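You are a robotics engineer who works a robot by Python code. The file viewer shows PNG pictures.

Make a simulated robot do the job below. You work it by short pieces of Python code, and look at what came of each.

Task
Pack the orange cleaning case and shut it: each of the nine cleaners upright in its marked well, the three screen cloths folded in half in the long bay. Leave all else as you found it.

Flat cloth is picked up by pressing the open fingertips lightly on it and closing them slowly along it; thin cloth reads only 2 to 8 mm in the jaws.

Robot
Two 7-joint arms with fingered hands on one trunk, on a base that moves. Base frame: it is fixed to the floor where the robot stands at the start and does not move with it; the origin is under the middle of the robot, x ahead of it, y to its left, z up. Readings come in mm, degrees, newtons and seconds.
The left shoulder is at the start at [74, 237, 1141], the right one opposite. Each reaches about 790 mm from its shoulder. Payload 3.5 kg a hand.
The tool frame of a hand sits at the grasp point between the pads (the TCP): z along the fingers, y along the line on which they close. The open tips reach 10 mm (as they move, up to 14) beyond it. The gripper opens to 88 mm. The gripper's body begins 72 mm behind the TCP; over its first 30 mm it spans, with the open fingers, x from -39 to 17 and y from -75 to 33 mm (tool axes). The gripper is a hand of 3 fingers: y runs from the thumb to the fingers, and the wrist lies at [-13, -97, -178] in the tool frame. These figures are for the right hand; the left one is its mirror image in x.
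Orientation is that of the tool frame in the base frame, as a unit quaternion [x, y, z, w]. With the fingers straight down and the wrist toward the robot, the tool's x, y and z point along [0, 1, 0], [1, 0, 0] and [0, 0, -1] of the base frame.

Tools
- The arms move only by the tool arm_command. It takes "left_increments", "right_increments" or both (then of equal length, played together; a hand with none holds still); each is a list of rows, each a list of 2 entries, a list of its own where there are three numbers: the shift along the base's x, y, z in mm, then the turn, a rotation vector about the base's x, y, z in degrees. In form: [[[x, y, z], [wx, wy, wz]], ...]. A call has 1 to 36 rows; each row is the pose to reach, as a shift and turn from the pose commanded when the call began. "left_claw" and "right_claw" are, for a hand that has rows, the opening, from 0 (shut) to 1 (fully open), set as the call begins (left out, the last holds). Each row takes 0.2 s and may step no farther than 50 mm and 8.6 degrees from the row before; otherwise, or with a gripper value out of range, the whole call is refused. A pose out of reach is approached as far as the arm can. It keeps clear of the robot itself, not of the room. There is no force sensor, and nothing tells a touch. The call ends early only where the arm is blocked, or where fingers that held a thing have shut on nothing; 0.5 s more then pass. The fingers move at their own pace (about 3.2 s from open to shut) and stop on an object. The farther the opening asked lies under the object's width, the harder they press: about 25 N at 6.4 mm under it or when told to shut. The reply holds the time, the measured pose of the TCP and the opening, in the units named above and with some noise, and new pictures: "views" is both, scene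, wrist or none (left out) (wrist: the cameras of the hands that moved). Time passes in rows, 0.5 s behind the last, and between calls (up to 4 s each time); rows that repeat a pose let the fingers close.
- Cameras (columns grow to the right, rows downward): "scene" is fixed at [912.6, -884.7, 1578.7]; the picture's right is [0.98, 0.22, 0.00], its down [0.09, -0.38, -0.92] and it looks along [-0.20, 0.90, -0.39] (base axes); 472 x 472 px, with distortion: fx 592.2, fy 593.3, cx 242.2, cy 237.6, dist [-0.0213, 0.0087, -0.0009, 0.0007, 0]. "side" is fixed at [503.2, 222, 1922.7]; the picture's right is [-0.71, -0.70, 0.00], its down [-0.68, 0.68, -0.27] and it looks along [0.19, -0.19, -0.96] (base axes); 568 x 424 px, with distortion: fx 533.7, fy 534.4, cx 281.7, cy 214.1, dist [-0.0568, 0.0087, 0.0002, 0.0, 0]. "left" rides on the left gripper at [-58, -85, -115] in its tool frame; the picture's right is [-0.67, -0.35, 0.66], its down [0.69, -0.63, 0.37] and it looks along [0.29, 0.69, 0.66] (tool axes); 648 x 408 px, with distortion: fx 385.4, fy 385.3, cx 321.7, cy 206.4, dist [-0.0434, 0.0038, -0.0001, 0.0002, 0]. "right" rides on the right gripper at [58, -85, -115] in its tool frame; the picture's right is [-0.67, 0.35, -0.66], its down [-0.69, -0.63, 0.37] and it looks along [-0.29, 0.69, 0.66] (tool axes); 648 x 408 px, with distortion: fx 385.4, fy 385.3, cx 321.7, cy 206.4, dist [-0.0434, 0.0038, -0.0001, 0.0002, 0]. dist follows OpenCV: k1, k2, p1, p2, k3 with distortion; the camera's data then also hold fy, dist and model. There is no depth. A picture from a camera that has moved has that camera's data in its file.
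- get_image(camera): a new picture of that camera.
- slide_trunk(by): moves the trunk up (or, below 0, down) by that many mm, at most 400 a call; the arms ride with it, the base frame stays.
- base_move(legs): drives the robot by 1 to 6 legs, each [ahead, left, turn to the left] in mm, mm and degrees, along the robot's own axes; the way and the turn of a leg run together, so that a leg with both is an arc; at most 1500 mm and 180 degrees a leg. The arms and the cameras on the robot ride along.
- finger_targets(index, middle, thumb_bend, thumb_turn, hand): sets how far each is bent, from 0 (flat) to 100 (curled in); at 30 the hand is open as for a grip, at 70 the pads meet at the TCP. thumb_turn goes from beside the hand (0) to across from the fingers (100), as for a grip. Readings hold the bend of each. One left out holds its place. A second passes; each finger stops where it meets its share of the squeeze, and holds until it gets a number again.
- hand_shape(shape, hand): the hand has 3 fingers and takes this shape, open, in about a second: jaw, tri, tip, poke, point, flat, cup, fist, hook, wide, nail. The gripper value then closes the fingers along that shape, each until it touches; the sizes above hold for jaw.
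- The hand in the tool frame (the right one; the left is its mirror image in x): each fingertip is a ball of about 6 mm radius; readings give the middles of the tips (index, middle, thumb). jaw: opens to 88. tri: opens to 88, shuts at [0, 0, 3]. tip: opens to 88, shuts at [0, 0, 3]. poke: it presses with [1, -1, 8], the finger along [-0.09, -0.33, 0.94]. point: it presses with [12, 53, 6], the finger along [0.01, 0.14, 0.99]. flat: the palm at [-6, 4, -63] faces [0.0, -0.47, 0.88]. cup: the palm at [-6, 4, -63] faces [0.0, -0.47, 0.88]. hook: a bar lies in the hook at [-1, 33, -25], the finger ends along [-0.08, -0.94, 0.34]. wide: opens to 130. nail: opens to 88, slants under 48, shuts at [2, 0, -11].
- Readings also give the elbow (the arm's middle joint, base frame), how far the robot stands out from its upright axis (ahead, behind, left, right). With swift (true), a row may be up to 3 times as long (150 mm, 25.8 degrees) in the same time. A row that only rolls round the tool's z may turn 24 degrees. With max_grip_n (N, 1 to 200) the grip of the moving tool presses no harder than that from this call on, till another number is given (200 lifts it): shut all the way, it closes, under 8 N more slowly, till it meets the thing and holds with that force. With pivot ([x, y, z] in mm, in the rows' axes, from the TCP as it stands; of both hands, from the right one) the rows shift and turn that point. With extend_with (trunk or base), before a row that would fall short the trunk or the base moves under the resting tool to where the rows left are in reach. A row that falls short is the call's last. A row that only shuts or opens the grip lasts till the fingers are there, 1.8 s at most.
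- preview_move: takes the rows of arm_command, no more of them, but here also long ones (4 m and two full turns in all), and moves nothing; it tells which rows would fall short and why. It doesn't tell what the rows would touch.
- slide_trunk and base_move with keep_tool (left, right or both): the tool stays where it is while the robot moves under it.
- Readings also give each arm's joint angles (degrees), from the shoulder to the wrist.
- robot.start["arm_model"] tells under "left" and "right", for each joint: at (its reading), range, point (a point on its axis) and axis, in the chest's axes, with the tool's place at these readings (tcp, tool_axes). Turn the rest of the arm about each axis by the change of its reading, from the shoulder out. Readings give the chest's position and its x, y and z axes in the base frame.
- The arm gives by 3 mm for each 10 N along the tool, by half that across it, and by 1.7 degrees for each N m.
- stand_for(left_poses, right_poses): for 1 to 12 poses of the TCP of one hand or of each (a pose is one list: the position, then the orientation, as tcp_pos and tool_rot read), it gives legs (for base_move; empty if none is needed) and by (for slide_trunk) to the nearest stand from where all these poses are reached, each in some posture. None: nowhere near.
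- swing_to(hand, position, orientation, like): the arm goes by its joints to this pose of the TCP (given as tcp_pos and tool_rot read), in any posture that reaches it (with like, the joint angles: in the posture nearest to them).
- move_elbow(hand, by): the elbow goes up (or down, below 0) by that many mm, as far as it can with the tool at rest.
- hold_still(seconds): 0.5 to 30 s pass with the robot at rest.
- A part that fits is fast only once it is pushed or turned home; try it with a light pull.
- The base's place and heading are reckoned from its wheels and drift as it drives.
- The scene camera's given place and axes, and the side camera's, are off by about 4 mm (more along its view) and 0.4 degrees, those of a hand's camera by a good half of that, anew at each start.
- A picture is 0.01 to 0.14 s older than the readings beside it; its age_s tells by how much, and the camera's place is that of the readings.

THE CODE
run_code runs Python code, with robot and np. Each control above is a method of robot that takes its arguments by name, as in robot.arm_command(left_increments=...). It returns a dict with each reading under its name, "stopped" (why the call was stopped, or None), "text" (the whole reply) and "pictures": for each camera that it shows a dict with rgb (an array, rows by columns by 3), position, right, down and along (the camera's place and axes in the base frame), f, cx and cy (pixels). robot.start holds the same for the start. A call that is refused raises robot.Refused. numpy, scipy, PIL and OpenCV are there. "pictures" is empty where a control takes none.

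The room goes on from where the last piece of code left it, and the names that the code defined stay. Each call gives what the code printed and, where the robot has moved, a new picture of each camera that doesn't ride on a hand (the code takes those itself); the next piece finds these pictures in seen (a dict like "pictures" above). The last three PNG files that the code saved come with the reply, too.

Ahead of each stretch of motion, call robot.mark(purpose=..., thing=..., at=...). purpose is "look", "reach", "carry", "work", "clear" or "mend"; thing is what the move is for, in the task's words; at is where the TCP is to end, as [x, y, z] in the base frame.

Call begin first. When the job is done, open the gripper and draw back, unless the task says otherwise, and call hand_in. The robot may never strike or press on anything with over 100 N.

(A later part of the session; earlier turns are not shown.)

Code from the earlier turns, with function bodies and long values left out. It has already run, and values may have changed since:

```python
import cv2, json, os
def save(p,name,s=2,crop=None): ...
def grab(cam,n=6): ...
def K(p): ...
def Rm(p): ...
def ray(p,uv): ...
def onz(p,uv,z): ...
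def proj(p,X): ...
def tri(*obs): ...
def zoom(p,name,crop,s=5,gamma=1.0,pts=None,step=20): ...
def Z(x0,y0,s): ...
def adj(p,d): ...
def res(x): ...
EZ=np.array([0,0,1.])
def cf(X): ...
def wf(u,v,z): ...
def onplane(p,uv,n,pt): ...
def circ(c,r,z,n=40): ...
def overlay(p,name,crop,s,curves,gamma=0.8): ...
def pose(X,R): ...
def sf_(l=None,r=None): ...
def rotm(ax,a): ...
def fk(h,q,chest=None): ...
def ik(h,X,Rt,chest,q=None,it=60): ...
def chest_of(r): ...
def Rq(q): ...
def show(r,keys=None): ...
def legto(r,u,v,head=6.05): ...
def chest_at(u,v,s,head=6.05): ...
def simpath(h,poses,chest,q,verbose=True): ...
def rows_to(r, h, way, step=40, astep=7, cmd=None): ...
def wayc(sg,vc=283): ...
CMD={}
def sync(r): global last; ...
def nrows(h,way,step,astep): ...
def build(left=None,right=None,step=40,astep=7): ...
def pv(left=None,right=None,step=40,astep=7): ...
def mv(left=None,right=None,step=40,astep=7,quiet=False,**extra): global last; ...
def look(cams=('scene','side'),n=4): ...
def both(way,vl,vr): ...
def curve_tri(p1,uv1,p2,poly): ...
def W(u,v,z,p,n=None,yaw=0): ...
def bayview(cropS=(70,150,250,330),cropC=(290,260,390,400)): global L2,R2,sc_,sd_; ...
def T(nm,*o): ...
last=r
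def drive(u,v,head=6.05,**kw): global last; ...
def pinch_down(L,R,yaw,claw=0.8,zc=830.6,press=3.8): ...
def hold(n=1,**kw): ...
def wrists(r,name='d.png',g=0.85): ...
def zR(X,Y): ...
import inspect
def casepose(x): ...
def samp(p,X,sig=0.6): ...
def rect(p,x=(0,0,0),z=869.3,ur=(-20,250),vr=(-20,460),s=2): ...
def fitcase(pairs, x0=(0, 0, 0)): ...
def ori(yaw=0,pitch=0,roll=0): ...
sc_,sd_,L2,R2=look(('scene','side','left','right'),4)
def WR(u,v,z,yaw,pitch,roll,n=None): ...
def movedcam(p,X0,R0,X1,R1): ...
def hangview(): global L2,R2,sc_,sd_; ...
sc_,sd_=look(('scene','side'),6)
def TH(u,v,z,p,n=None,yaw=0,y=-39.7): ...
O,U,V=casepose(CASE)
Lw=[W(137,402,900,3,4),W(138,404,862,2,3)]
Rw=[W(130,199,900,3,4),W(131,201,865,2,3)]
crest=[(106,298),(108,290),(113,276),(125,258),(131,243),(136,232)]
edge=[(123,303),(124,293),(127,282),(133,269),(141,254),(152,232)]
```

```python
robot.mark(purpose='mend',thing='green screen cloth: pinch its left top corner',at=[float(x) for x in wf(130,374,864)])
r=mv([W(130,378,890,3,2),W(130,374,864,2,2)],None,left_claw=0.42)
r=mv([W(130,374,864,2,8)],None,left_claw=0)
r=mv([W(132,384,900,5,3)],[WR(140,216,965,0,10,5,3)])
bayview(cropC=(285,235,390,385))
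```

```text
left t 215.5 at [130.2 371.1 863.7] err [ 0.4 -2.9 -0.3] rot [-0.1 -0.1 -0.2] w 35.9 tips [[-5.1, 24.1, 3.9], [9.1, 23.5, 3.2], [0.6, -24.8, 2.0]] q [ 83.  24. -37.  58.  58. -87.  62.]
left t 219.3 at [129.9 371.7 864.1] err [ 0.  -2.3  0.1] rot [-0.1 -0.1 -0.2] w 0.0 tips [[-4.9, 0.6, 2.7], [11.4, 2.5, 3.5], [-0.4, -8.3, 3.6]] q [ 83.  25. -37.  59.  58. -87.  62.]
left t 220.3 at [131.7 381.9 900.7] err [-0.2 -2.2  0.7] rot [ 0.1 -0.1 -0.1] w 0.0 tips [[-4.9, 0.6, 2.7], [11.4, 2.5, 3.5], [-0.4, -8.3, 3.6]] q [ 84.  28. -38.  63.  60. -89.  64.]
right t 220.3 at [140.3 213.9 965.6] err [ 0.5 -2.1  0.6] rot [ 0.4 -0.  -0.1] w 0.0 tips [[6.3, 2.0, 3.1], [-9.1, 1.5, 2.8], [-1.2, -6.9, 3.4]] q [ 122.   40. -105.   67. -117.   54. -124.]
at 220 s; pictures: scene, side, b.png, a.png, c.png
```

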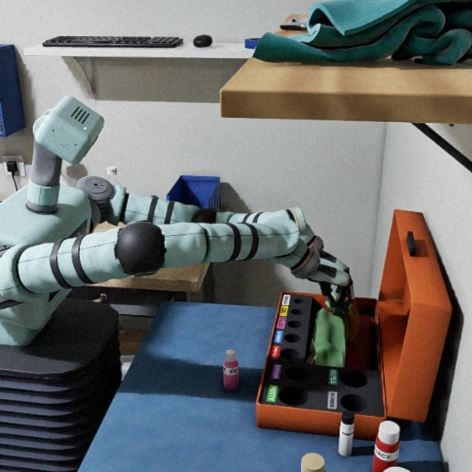

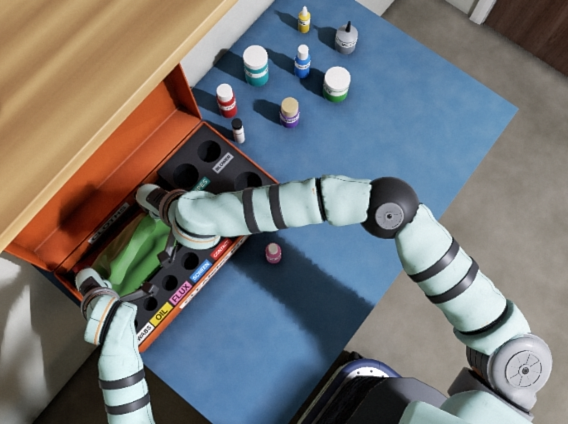

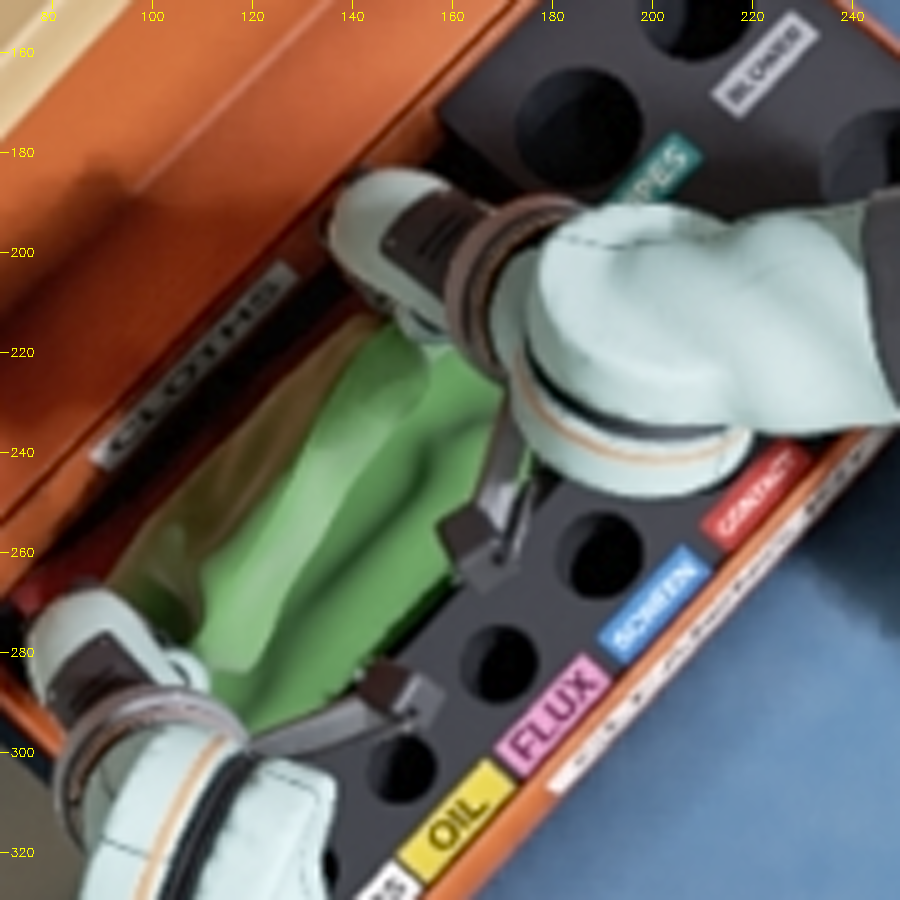

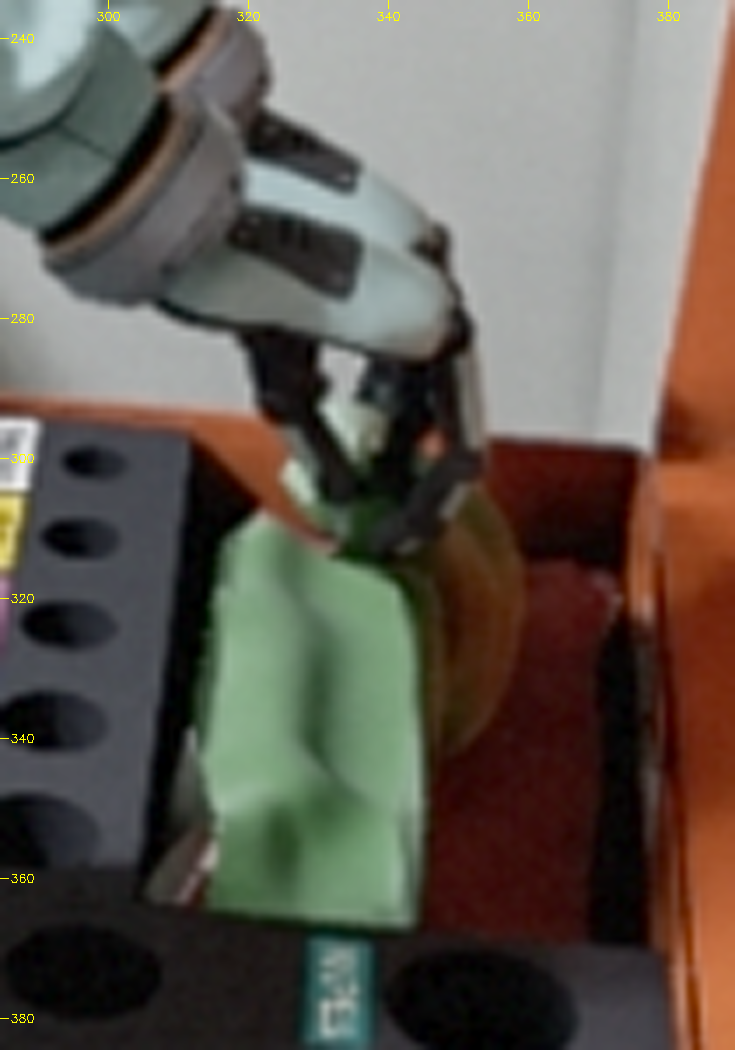

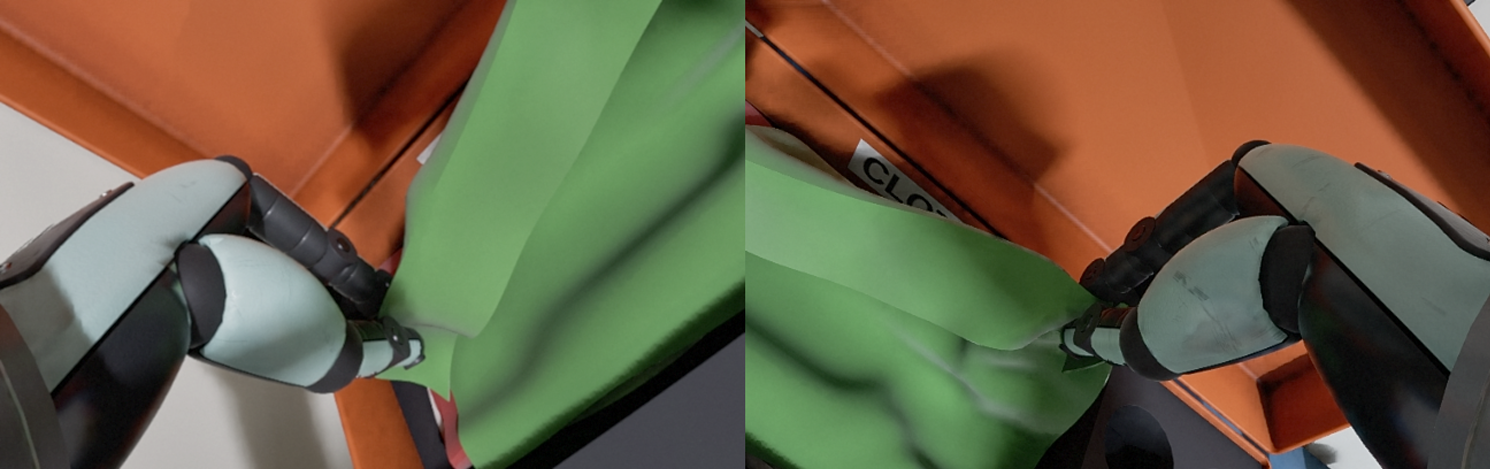

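```python
robot.mark(purpose='mend',thing='green screen cloth: carry it to the table to spread it',at=[float(x) for x in wf(-30,203,1105)])
r=mv([W(130,390,985,12,3),W(120,390,1105,22,4)],[W(134,209,1005,12,3),W(120,208,1105,22,4)])
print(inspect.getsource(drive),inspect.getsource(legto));print(last['robot x, y, heading'])
r=robot.base_move(legs=[[-150,0,0]]);sync(r);show(r,['tcp_pos','heading'])
print(cf(r['left_tcp_pos']),cf(r['right_tcp_pos']))
def tableview(cS=(130,200,330,424),cC=(140,190,340,440)):
    global sc_,sd_,L2,R2
    sc_,sd_,L2,R2=look(('scene','side','left','right'),4)
    zoom(sc_,'a.png',cC,4,0.7);zoom(sd_,'b.png',cS,4.5,0.9)
    im=np.concatenate([L2['rgb'],R2['rgb']],1);save(((im/255.)**0.75*255).astype(np.uint8),'c.png',1.15)
tableview()
```

```text
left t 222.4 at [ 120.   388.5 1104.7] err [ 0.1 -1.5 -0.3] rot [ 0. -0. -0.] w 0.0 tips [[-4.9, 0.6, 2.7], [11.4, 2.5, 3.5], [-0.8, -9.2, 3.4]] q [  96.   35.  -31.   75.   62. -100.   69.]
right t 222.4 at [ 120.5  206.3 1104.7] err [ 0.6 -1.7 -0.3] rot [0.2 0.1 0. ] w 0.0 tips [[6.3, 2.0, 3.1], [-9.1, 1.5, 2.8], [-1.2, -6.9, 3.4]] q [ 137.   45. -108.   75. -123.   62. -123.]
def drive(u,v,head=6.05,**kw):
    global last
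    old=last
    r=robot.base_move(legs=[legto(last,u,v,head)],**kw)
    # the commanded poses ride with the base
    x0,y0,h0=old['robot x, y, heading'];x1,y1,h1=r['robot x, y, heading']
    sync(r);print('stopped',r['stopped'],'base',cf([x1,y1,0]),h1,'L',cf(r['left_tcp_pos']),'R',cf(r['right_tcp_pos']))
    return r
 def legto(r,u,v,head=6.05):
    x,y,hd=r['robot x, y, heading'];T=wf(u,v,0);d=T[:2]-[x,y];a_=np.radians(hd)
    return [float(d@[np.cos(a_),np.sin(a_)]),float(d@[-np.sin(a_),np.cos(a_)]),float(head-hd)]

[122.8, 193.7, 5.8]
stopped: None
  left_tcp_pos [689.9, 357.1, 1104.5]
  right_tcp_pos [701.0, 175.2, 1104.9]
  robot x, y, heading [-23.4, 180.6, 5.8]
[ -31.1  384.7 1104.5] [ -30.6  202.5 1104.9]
at 225 s; pictures: scene, side, a.png, b.png, c.png
```

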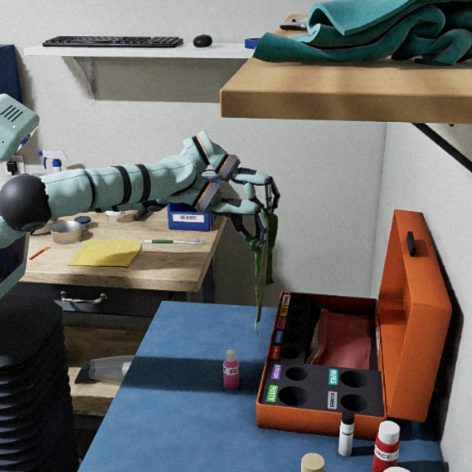

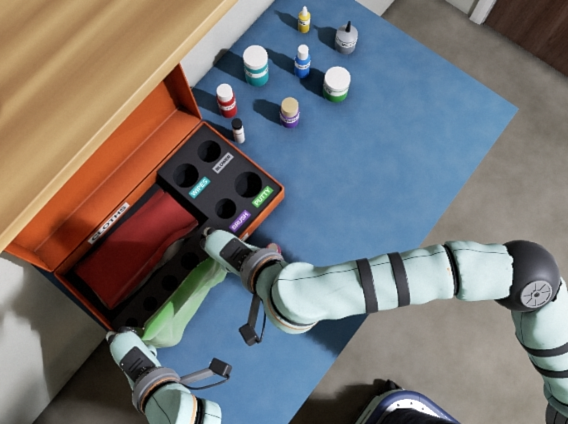

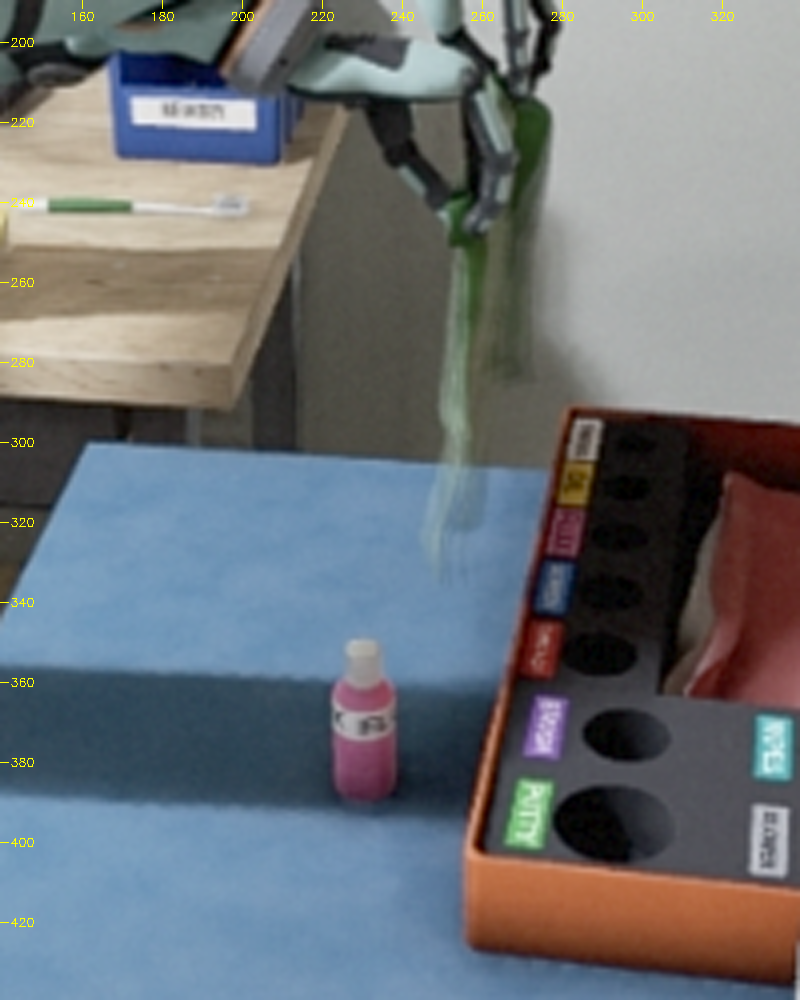

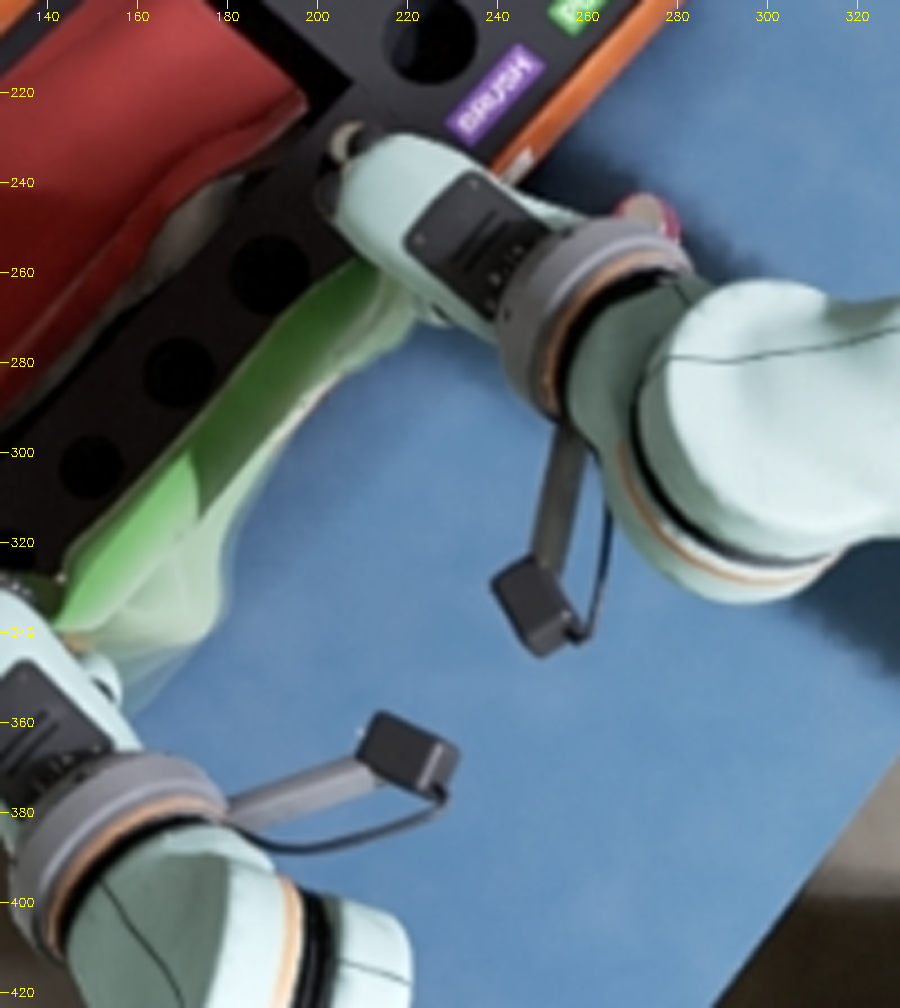

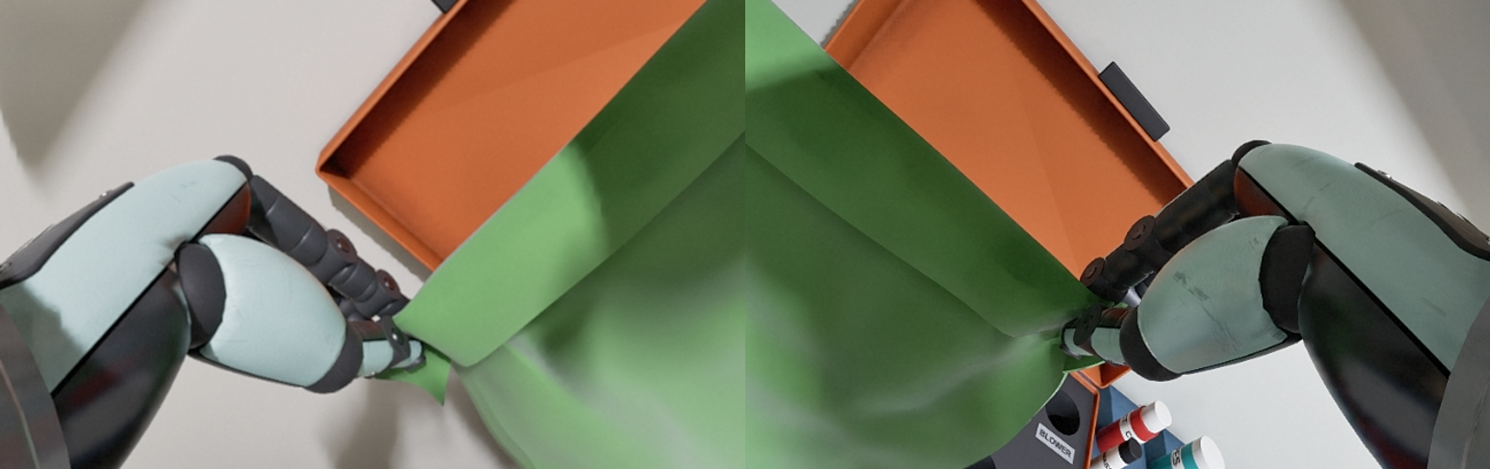

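```python
robot.mark(purpose='mend',thing='green screen cloth: spread it on the table',at=[float(x) for x in wf(-218,203,840)])
way=[(-32,1040,16,2),(-55,1005,13,2),(-140,925,7,3),(-226,860,2,3),(-218,840,0,2)]
Lw=[W(w[0],385,w[1],w[2],w[3]) for w in way];Rw=[W(w[0],203,w[1],w[2],w[3]) for w in way]
pv(Lw,Rw)
r=mv(Lw,Rw)
Lw=[W(-218,385,840,0,5),W(-205,387,880,0,2),W(-160,390,900,0,2)];Rw=[W(-218,203,840,0,5),W(-205,201,880,0,2),W(-160,198,900,0,2)]
r=mv(Lw,Rw,left_claw=0.6,right_claw=0.6)
tableview(cS=(130,240,350,424),cC=(130,270,300,400))
```

```text
every row is in reach
left t 228.9 at [-217.6  384.6  840.2] err [ 0.5 -0.4  0.2] rot [ 0.1 -0.1  0.1] w 0.0 tips [[-5.7, 0.8, 3.5], [11.4, 2.5, 3.5], [0.3, -8.4, 2.0]] q [  62.   41.  -39.  117.   74. -120.  101.]
right t 228.9 at [-217.5  202.5  839.5] err [ 0.5 -0.5 -0.5] rot [ 0.2 -0.1  0. ] w 0.0 tips [[6.3, 2.0, 3.1], [-9.1, 1.5, 2.8], [-1.1, -6.2, 2.8]] q [ 123.   47. -114.  115. -142.   70.  -88.]
left t 232.2 at [-159.9  389.9  900.5] err [ 0.1 -0.1  0.5] rot [0.2 0.  0.1] w 51.1 tips [[-5.6, 32.5, 2.8], [8.8, 31.5, 4.2], [-0.3, -33.3, 1.7]] q [  72.   40.  -36.  104.   80. -119.   93.]
right t 232.2 at [-159.5  197.   900.4] err [ 0.5 -1.   0.4] rot [ 0.2 -0.1  0. ] w 52.6 tips [[5.2, 31.9, 3.9], [-9.4, 32.1, 2.9], [0.5, -33.1, 2.7]] q [ 127.   49. -112.  104. -127.   66. -104.]
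at 232 s; pictures: scene, side, a.png, b.png, c.png
```

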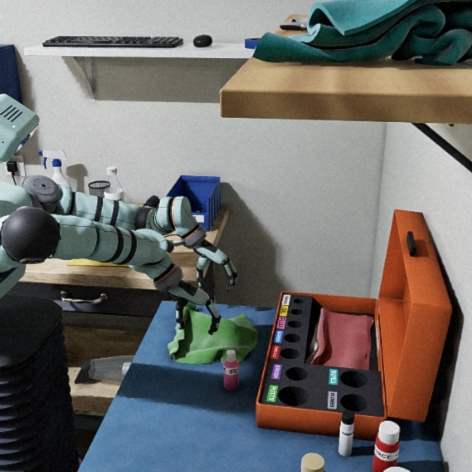

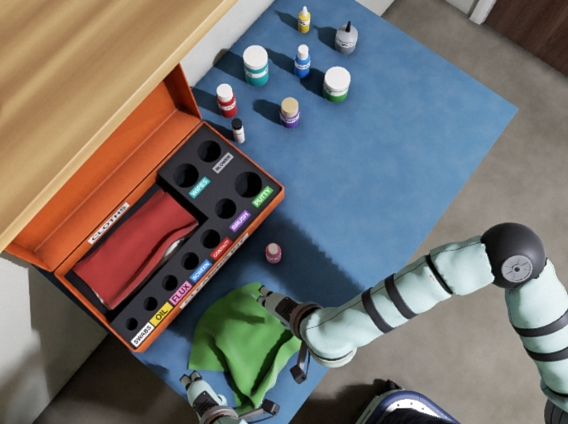

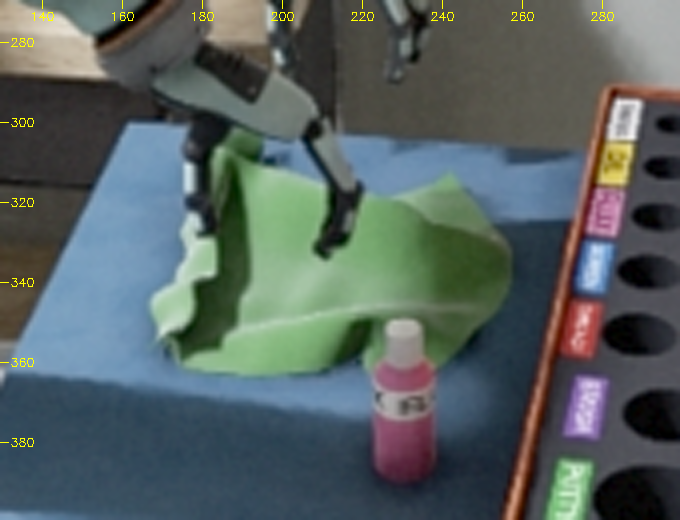

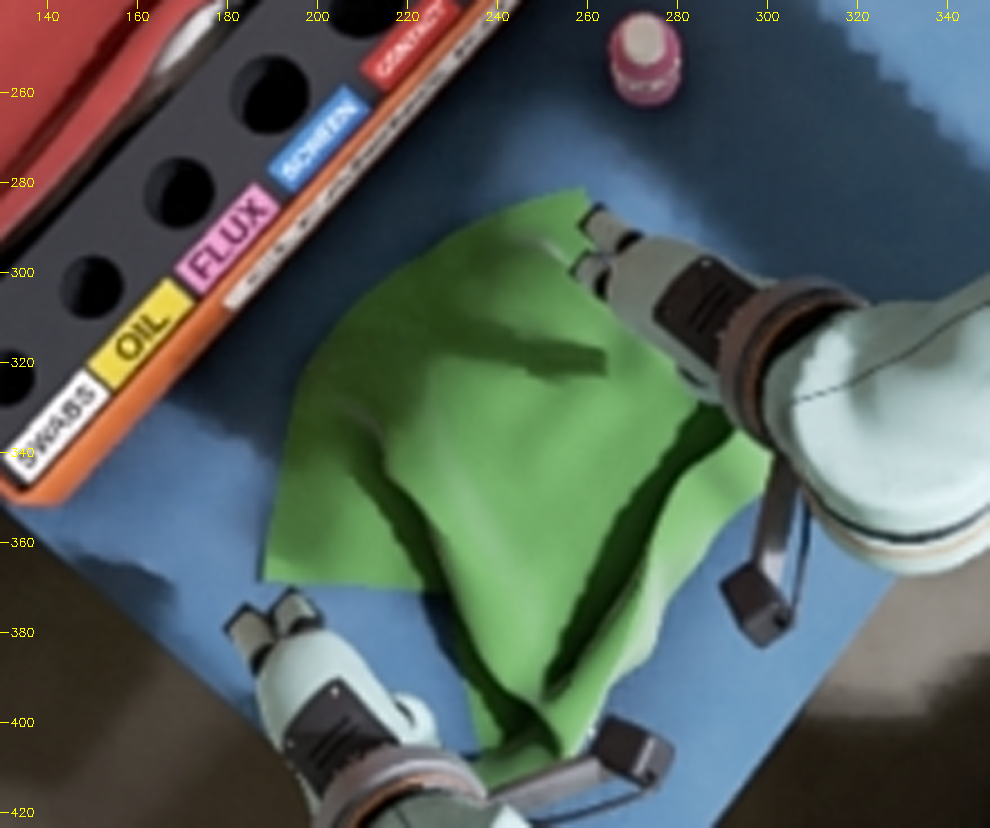

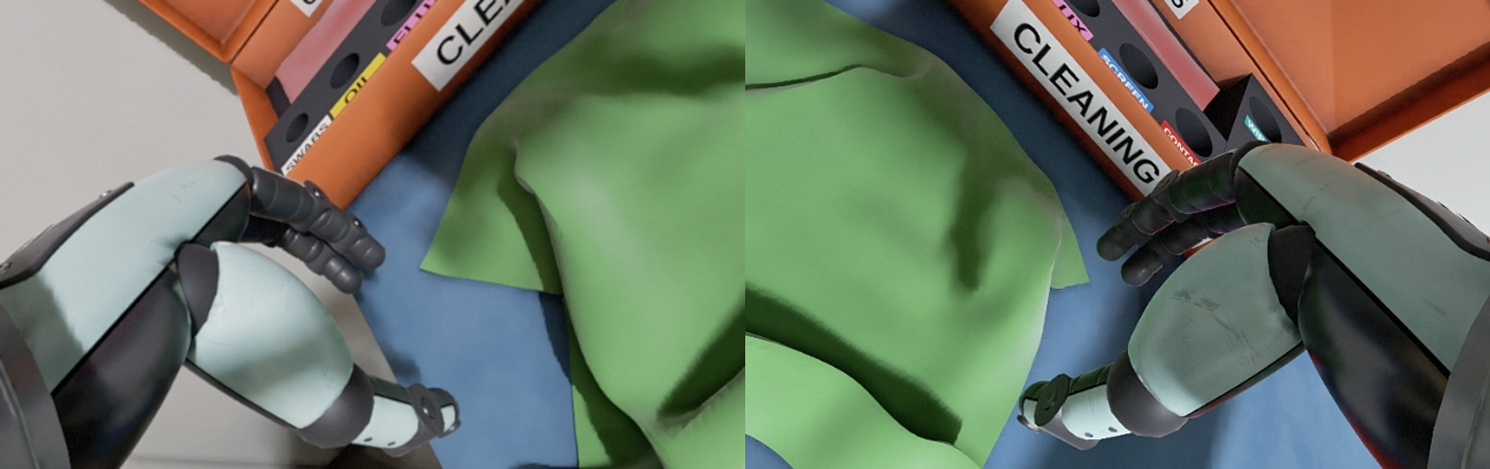

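```python
def plan(p,z=823,ur=(-310,10),vr=(120,470),s=2.5,g=0.85,grid=50):
    uu,vv=np.meshgrid(np.arange(ur[1],ur[0],-1/s),np.arange(vr[1],vr[0],-1/s),indexing='ij')
    X=O+uu.reshape(-1,1)*U+vv.reshape(-1,1)*V+EZ*z
    uv=proj(p,X);c=(X-p['position'])@Rm(p).T;h,w=p['rgb'].shape[:2]
    ok=(c[:,2]>0)&(uv[:,0]>=0)&(uv[:,0]<w-1)&(uv[:,1]>=0)&(uv[:,1]<h-1)&(np.hypot(c[:,0],c[:,1])<1.3*c[:,2])
    im=cv2.remap(p['rgb'],uv[:,0].reshape(uu.shape).astype(np.float32),uv[:,1].reshape(uu.shape).astype(np.float32),cv2.INTER_CUBIC)
    im[~ok.reshape(uu.shape)]=0; im=((im/255.)**g*255).astype(np.uint8).copy()
    for u in range(int(np.ceil(ur[0]/grid))*grid,ur[1],grid):
        y=int((ur[1]-u)*s);cv2.line(im,(0,y),(14,y),(255,255,0),1);cv2.putText(im,str(u),(16,y+4),0,.4,(255,255,0),1)
        for v in range(int(np.ceil(vr[0]/grid))*grid,vr[1],grid):
            cv2.circle(im,(int((vr[1]-v)*s),y),1,(255,255,0),-1)
    for v in range(int(np.ceil(vr[0]/grid))*grid,vr[1],grid):
        x=int((vr[1]-v)*s);cv2.line(im,(x,0),(x,10),(255,255,0),1);cv2.putText(im,str(v),(x-12,22),0,.4,(255,255,0),1)
    return im
save(plan(sd_),'a.png',1);save(np.concatenate([plan(L2,s=2),plan(R2,s=2)],1),'b.png',1);save(plan(sc_,g=.7),'c.png',1)
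```

```text
at 232 s; pictures: a.png, b.png, c.png
```

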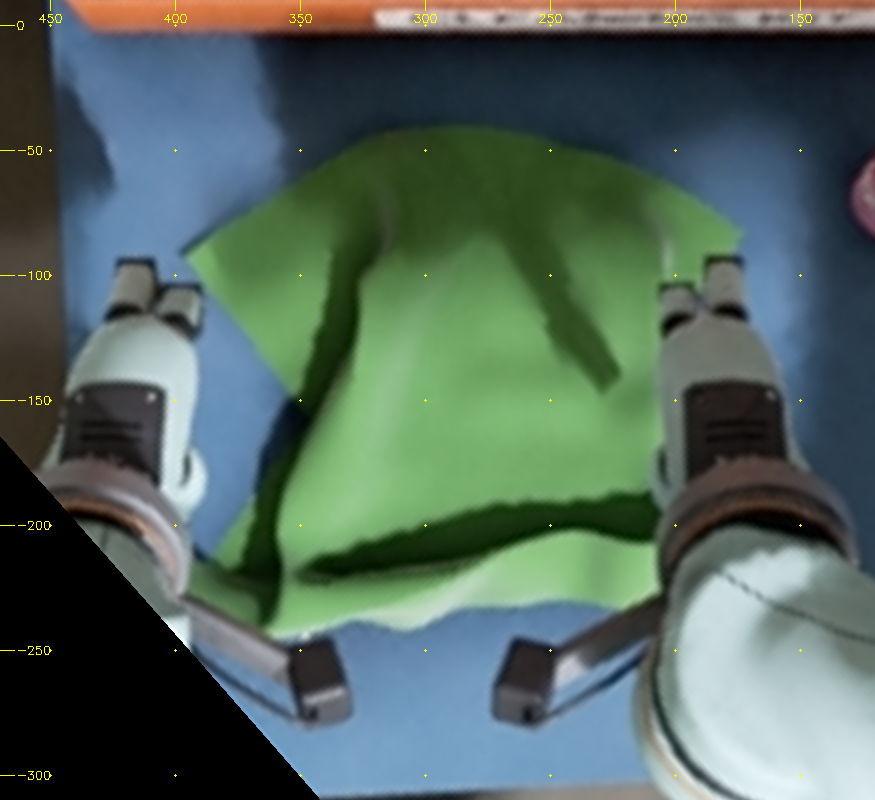

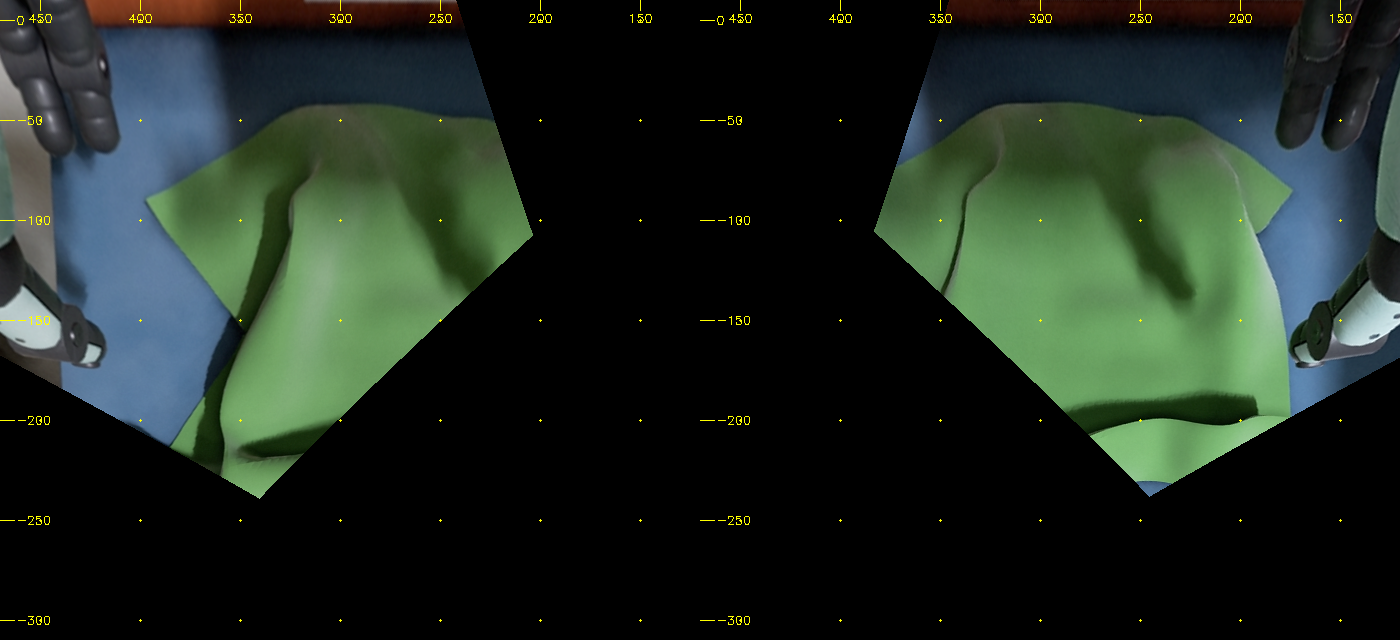

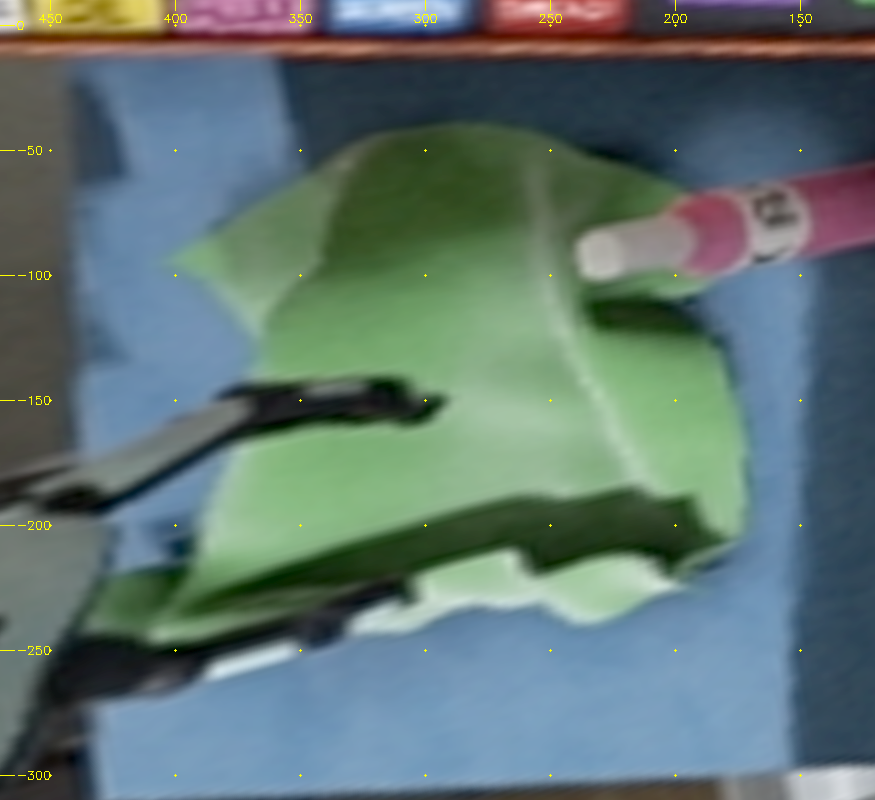

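```python
robot.mark(purpose='mend',thing='green screen cloth: take its two far corners',at=[float(x) for x in wf(-90,203,828)])
Lw=[W(-100,375,870,0,3,yaw=-11),W(-96,367,838,0,2,yaw=-11),W(-96,366,835,0,2,yaw=-11)]
Rw=[W(-92,190,870,0,3,yaw=10),W(-88,191,838,0,2,yaw=10),W(-90,203,835,0,2,yaw=10)]
pv(Lw,Rw)
r=mv(Lw,Rw,left_claw=0.40,right_claw=0.40)
ol=r['left_tcp_pos'][2]-835;orr=r['right_tcp_pos'][2]-835
r=mv([W(-96,366,827.3-ol,0,2,yaw=-11)],[W(-90,203,827.3-orr,0,2,yaw=10)])
tableview(cS=(150,260,330,424),cC=(150,270,290,400))
```

```text
every row is in reach
left t 234.1 at [-95.9 364.8 835.1] err [ 0.2 -1.2  0.1] rot [-0.2  0.2  0.1] w 33.1 tips [[-4.9, 22.9, 3.9], [9.0, 23.7, 2.5], [-0.1, -23.9, 2.7]] q [ 71.  32. -37.  83.  66. -94.  63.]
right t 234.1 at [-89.7 201.8 834.5] err [ 0.3 -1.2 -0.5] rot [ 0.  -0.2  0.2] w 35.5 tips [[5.3, 22.7, 2.4], [-8.9, 24.0, 2.3], [-0.4, -23.3, 1.9]] q [ 115.   43. -110.   84. -123.   50. -119.]
left t 235.0 at [-95.3 364.6 830.5] err [ 0.8 -1.4  3.3] rot [-0.2 -0.2  0.1] w 33.5 tips [[-4.9, 22.9, 3.9], [9.0, 23.7, 2.5], [-0.2, -22.6, 3.2]] q [ 71.  31. -37.  82.  65. -92.  62.]
right t 235.0 at [-89.5 202.1 830.1] err [ 0.5 -0.9  2.3] rot [ 0.1 -0.4  0.2] w 36.3 tips [[5.0, 24.1, 3.9], [-8.9, 24.0, 2.3], [0.0, -24.1, 1.8]] q [ 114.   42. -110.   83. -124.   50. -118.]
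at 235 s; pictures: scene, side, a.png, b.png, c.png
```

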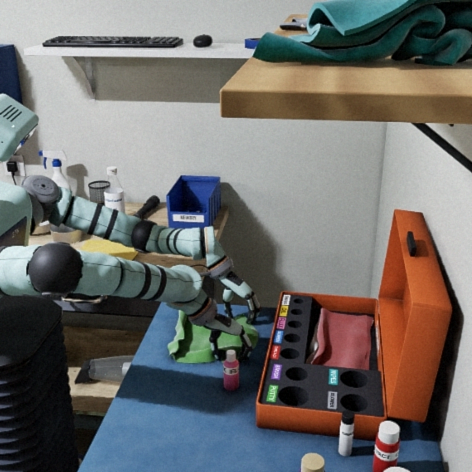

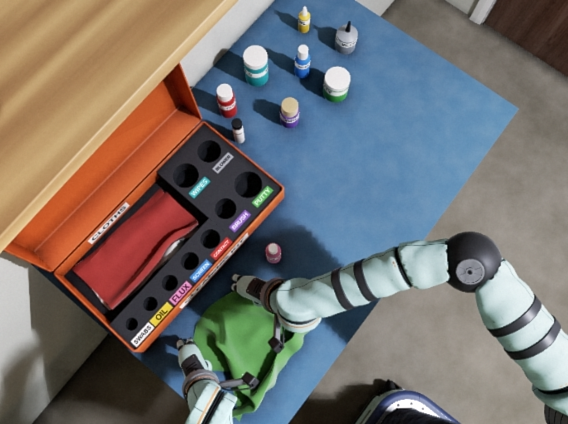

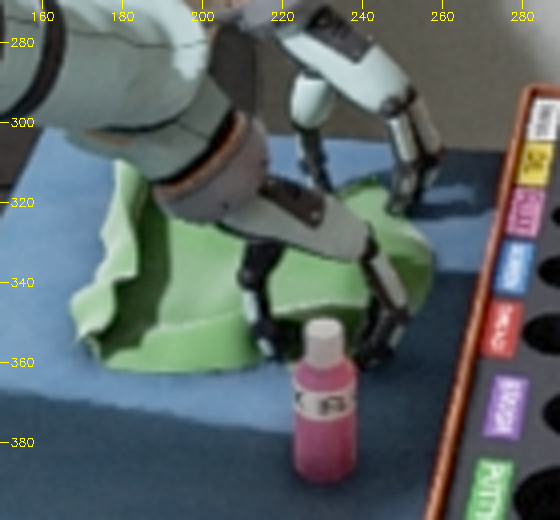

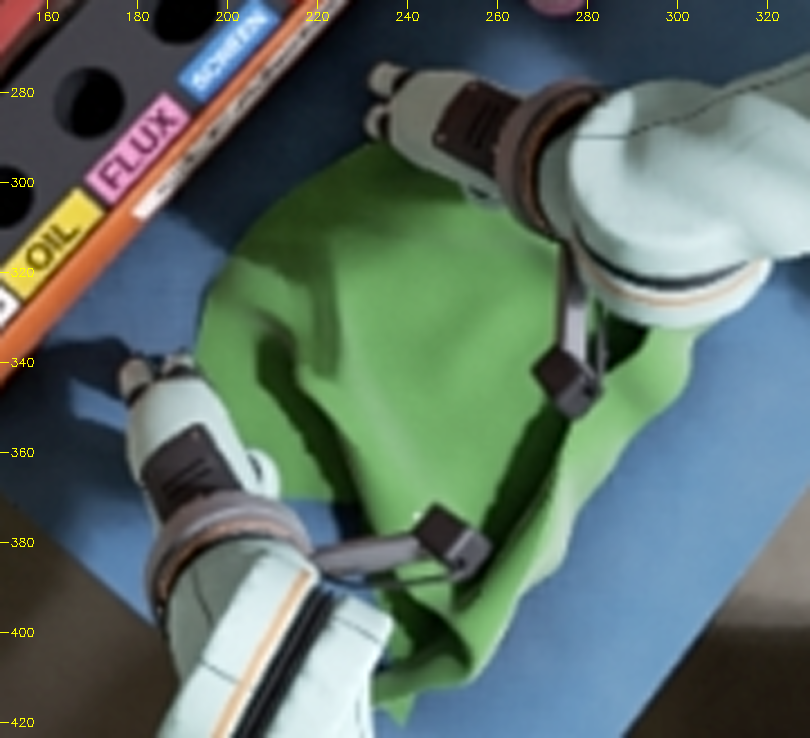

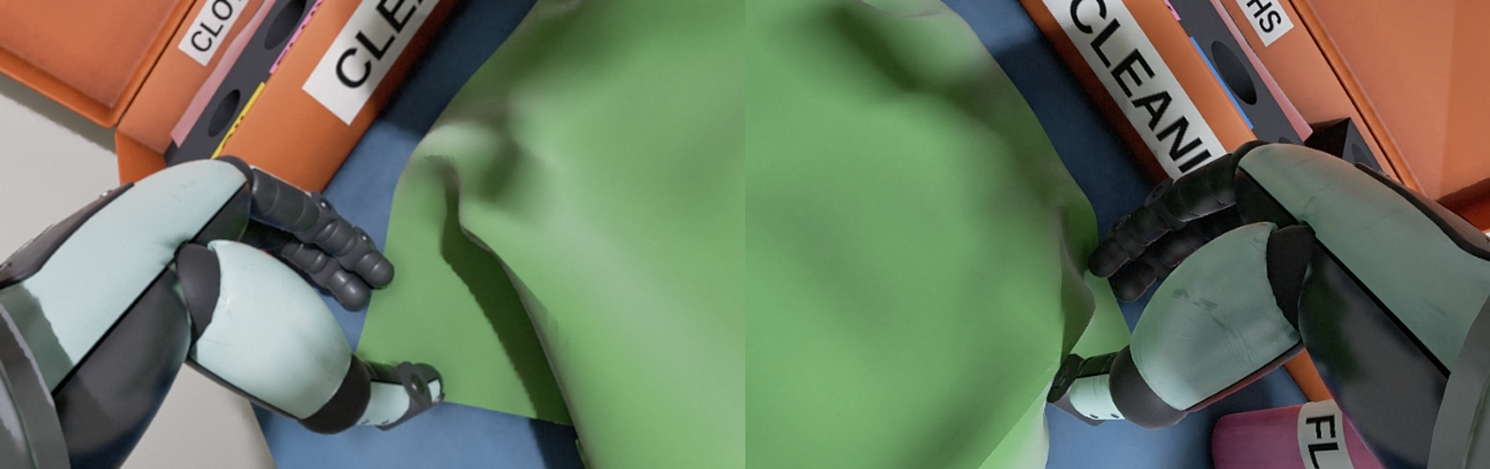

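```python
def contacts(r,h):
    X=np.array(r[h+'_tcp_pos']);R_=Rq(r[h+'_tool_rot']);return np.array([X+R_.apply(t)-6*EZ for t in r[h+'_fingertips']])
zoom(L2,'a.png',(270,180,470,400),4.5,0.8,pts=proj(L2,contacts(last,'left')));zoom(R2,'b.png',(200,160,400,400),4.5,0.7,pts=proj(R2,contacts(last,'right')))
print([cf(c) for c in contacts(last,'left')],[cf(c) for c in contacts(last,'right')])
```

```text
[array([-73.7, 355.4, 820.7]), array([-70.3, 368.9, 822. ]), array([-117.5,  368.6,  821.2])] [array([-66.7, 211.2, 820.4]), array([-64.3, 197.5, 822. ]), array([-113.2,  197.8,  822.1])]
at 235 s; pictures: a.png, b.png
```

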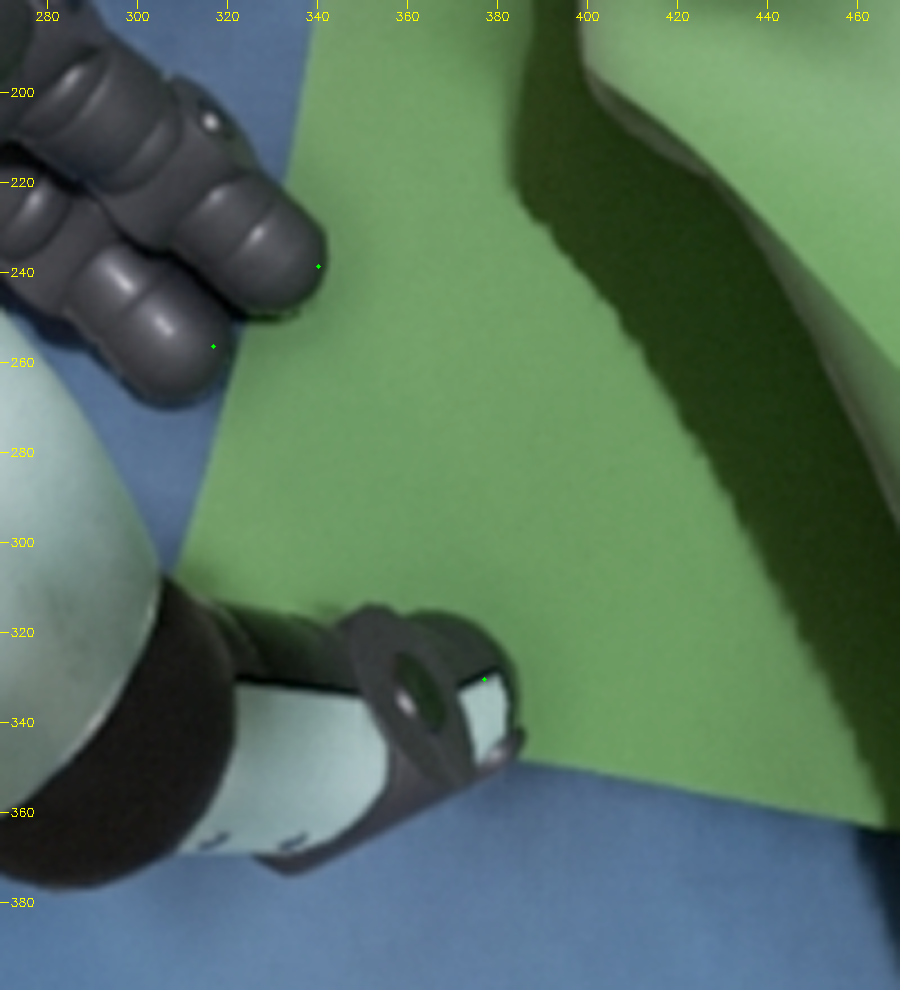

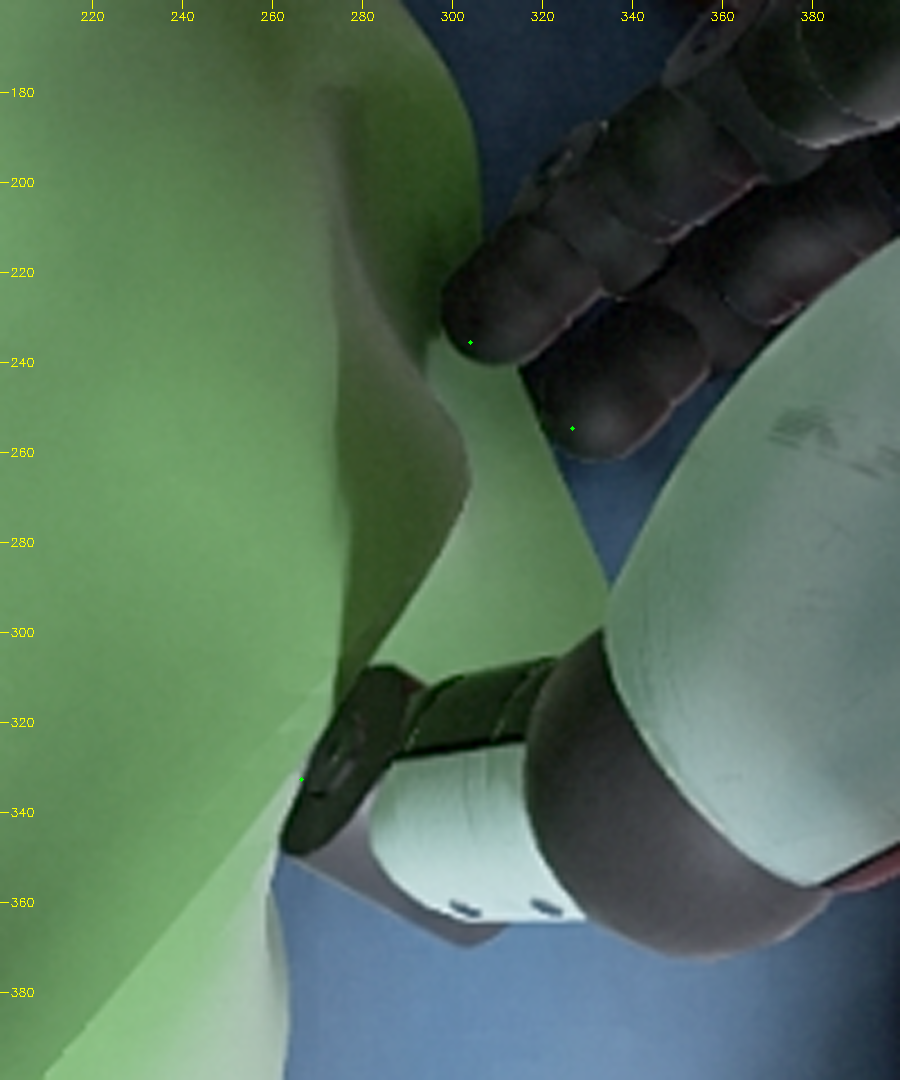

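```python
r=mv([(*CMD['left'],9)],None,left_claw=0)
r=mv([W(-92,378,842,0,2,yaw=-8),W(-84,408,856,0,3,yaw=-2)],None)
tableview(cS=(150,260,330,424),cC=(150,270,290,400))
```

```text
!! stopped in row 3 (left hand): the held thing left the tool; the commanded pose is now the measured one []
left t 237.6 at [-94.7 363.8 831.5] err [0. 0. 0.] rot [0. 0. 0.] w 0.0 tips [[-5.5, 6.2, 4.3], [9.1, 1.0, 4.6], [-0.5, -2.8, 3.5]] q [ 71.  31. -37.  82.  65. -93.  62.]
left t 239.1 at [-85.3 409.1 853.8] err [-1.4  1.  -2.2] rot [-0.4  0.1 -0.2] w 0.0 tips [[-6.3, 2.4, 4.4], [10.0, 0.6, 2.8], [-0.5, -1.1, 1.0]] q [ 72.  35. -34.  83.  67. -98.  69.]
at 239 s; pictures: scene, side, a.png, b.png, c.png
```

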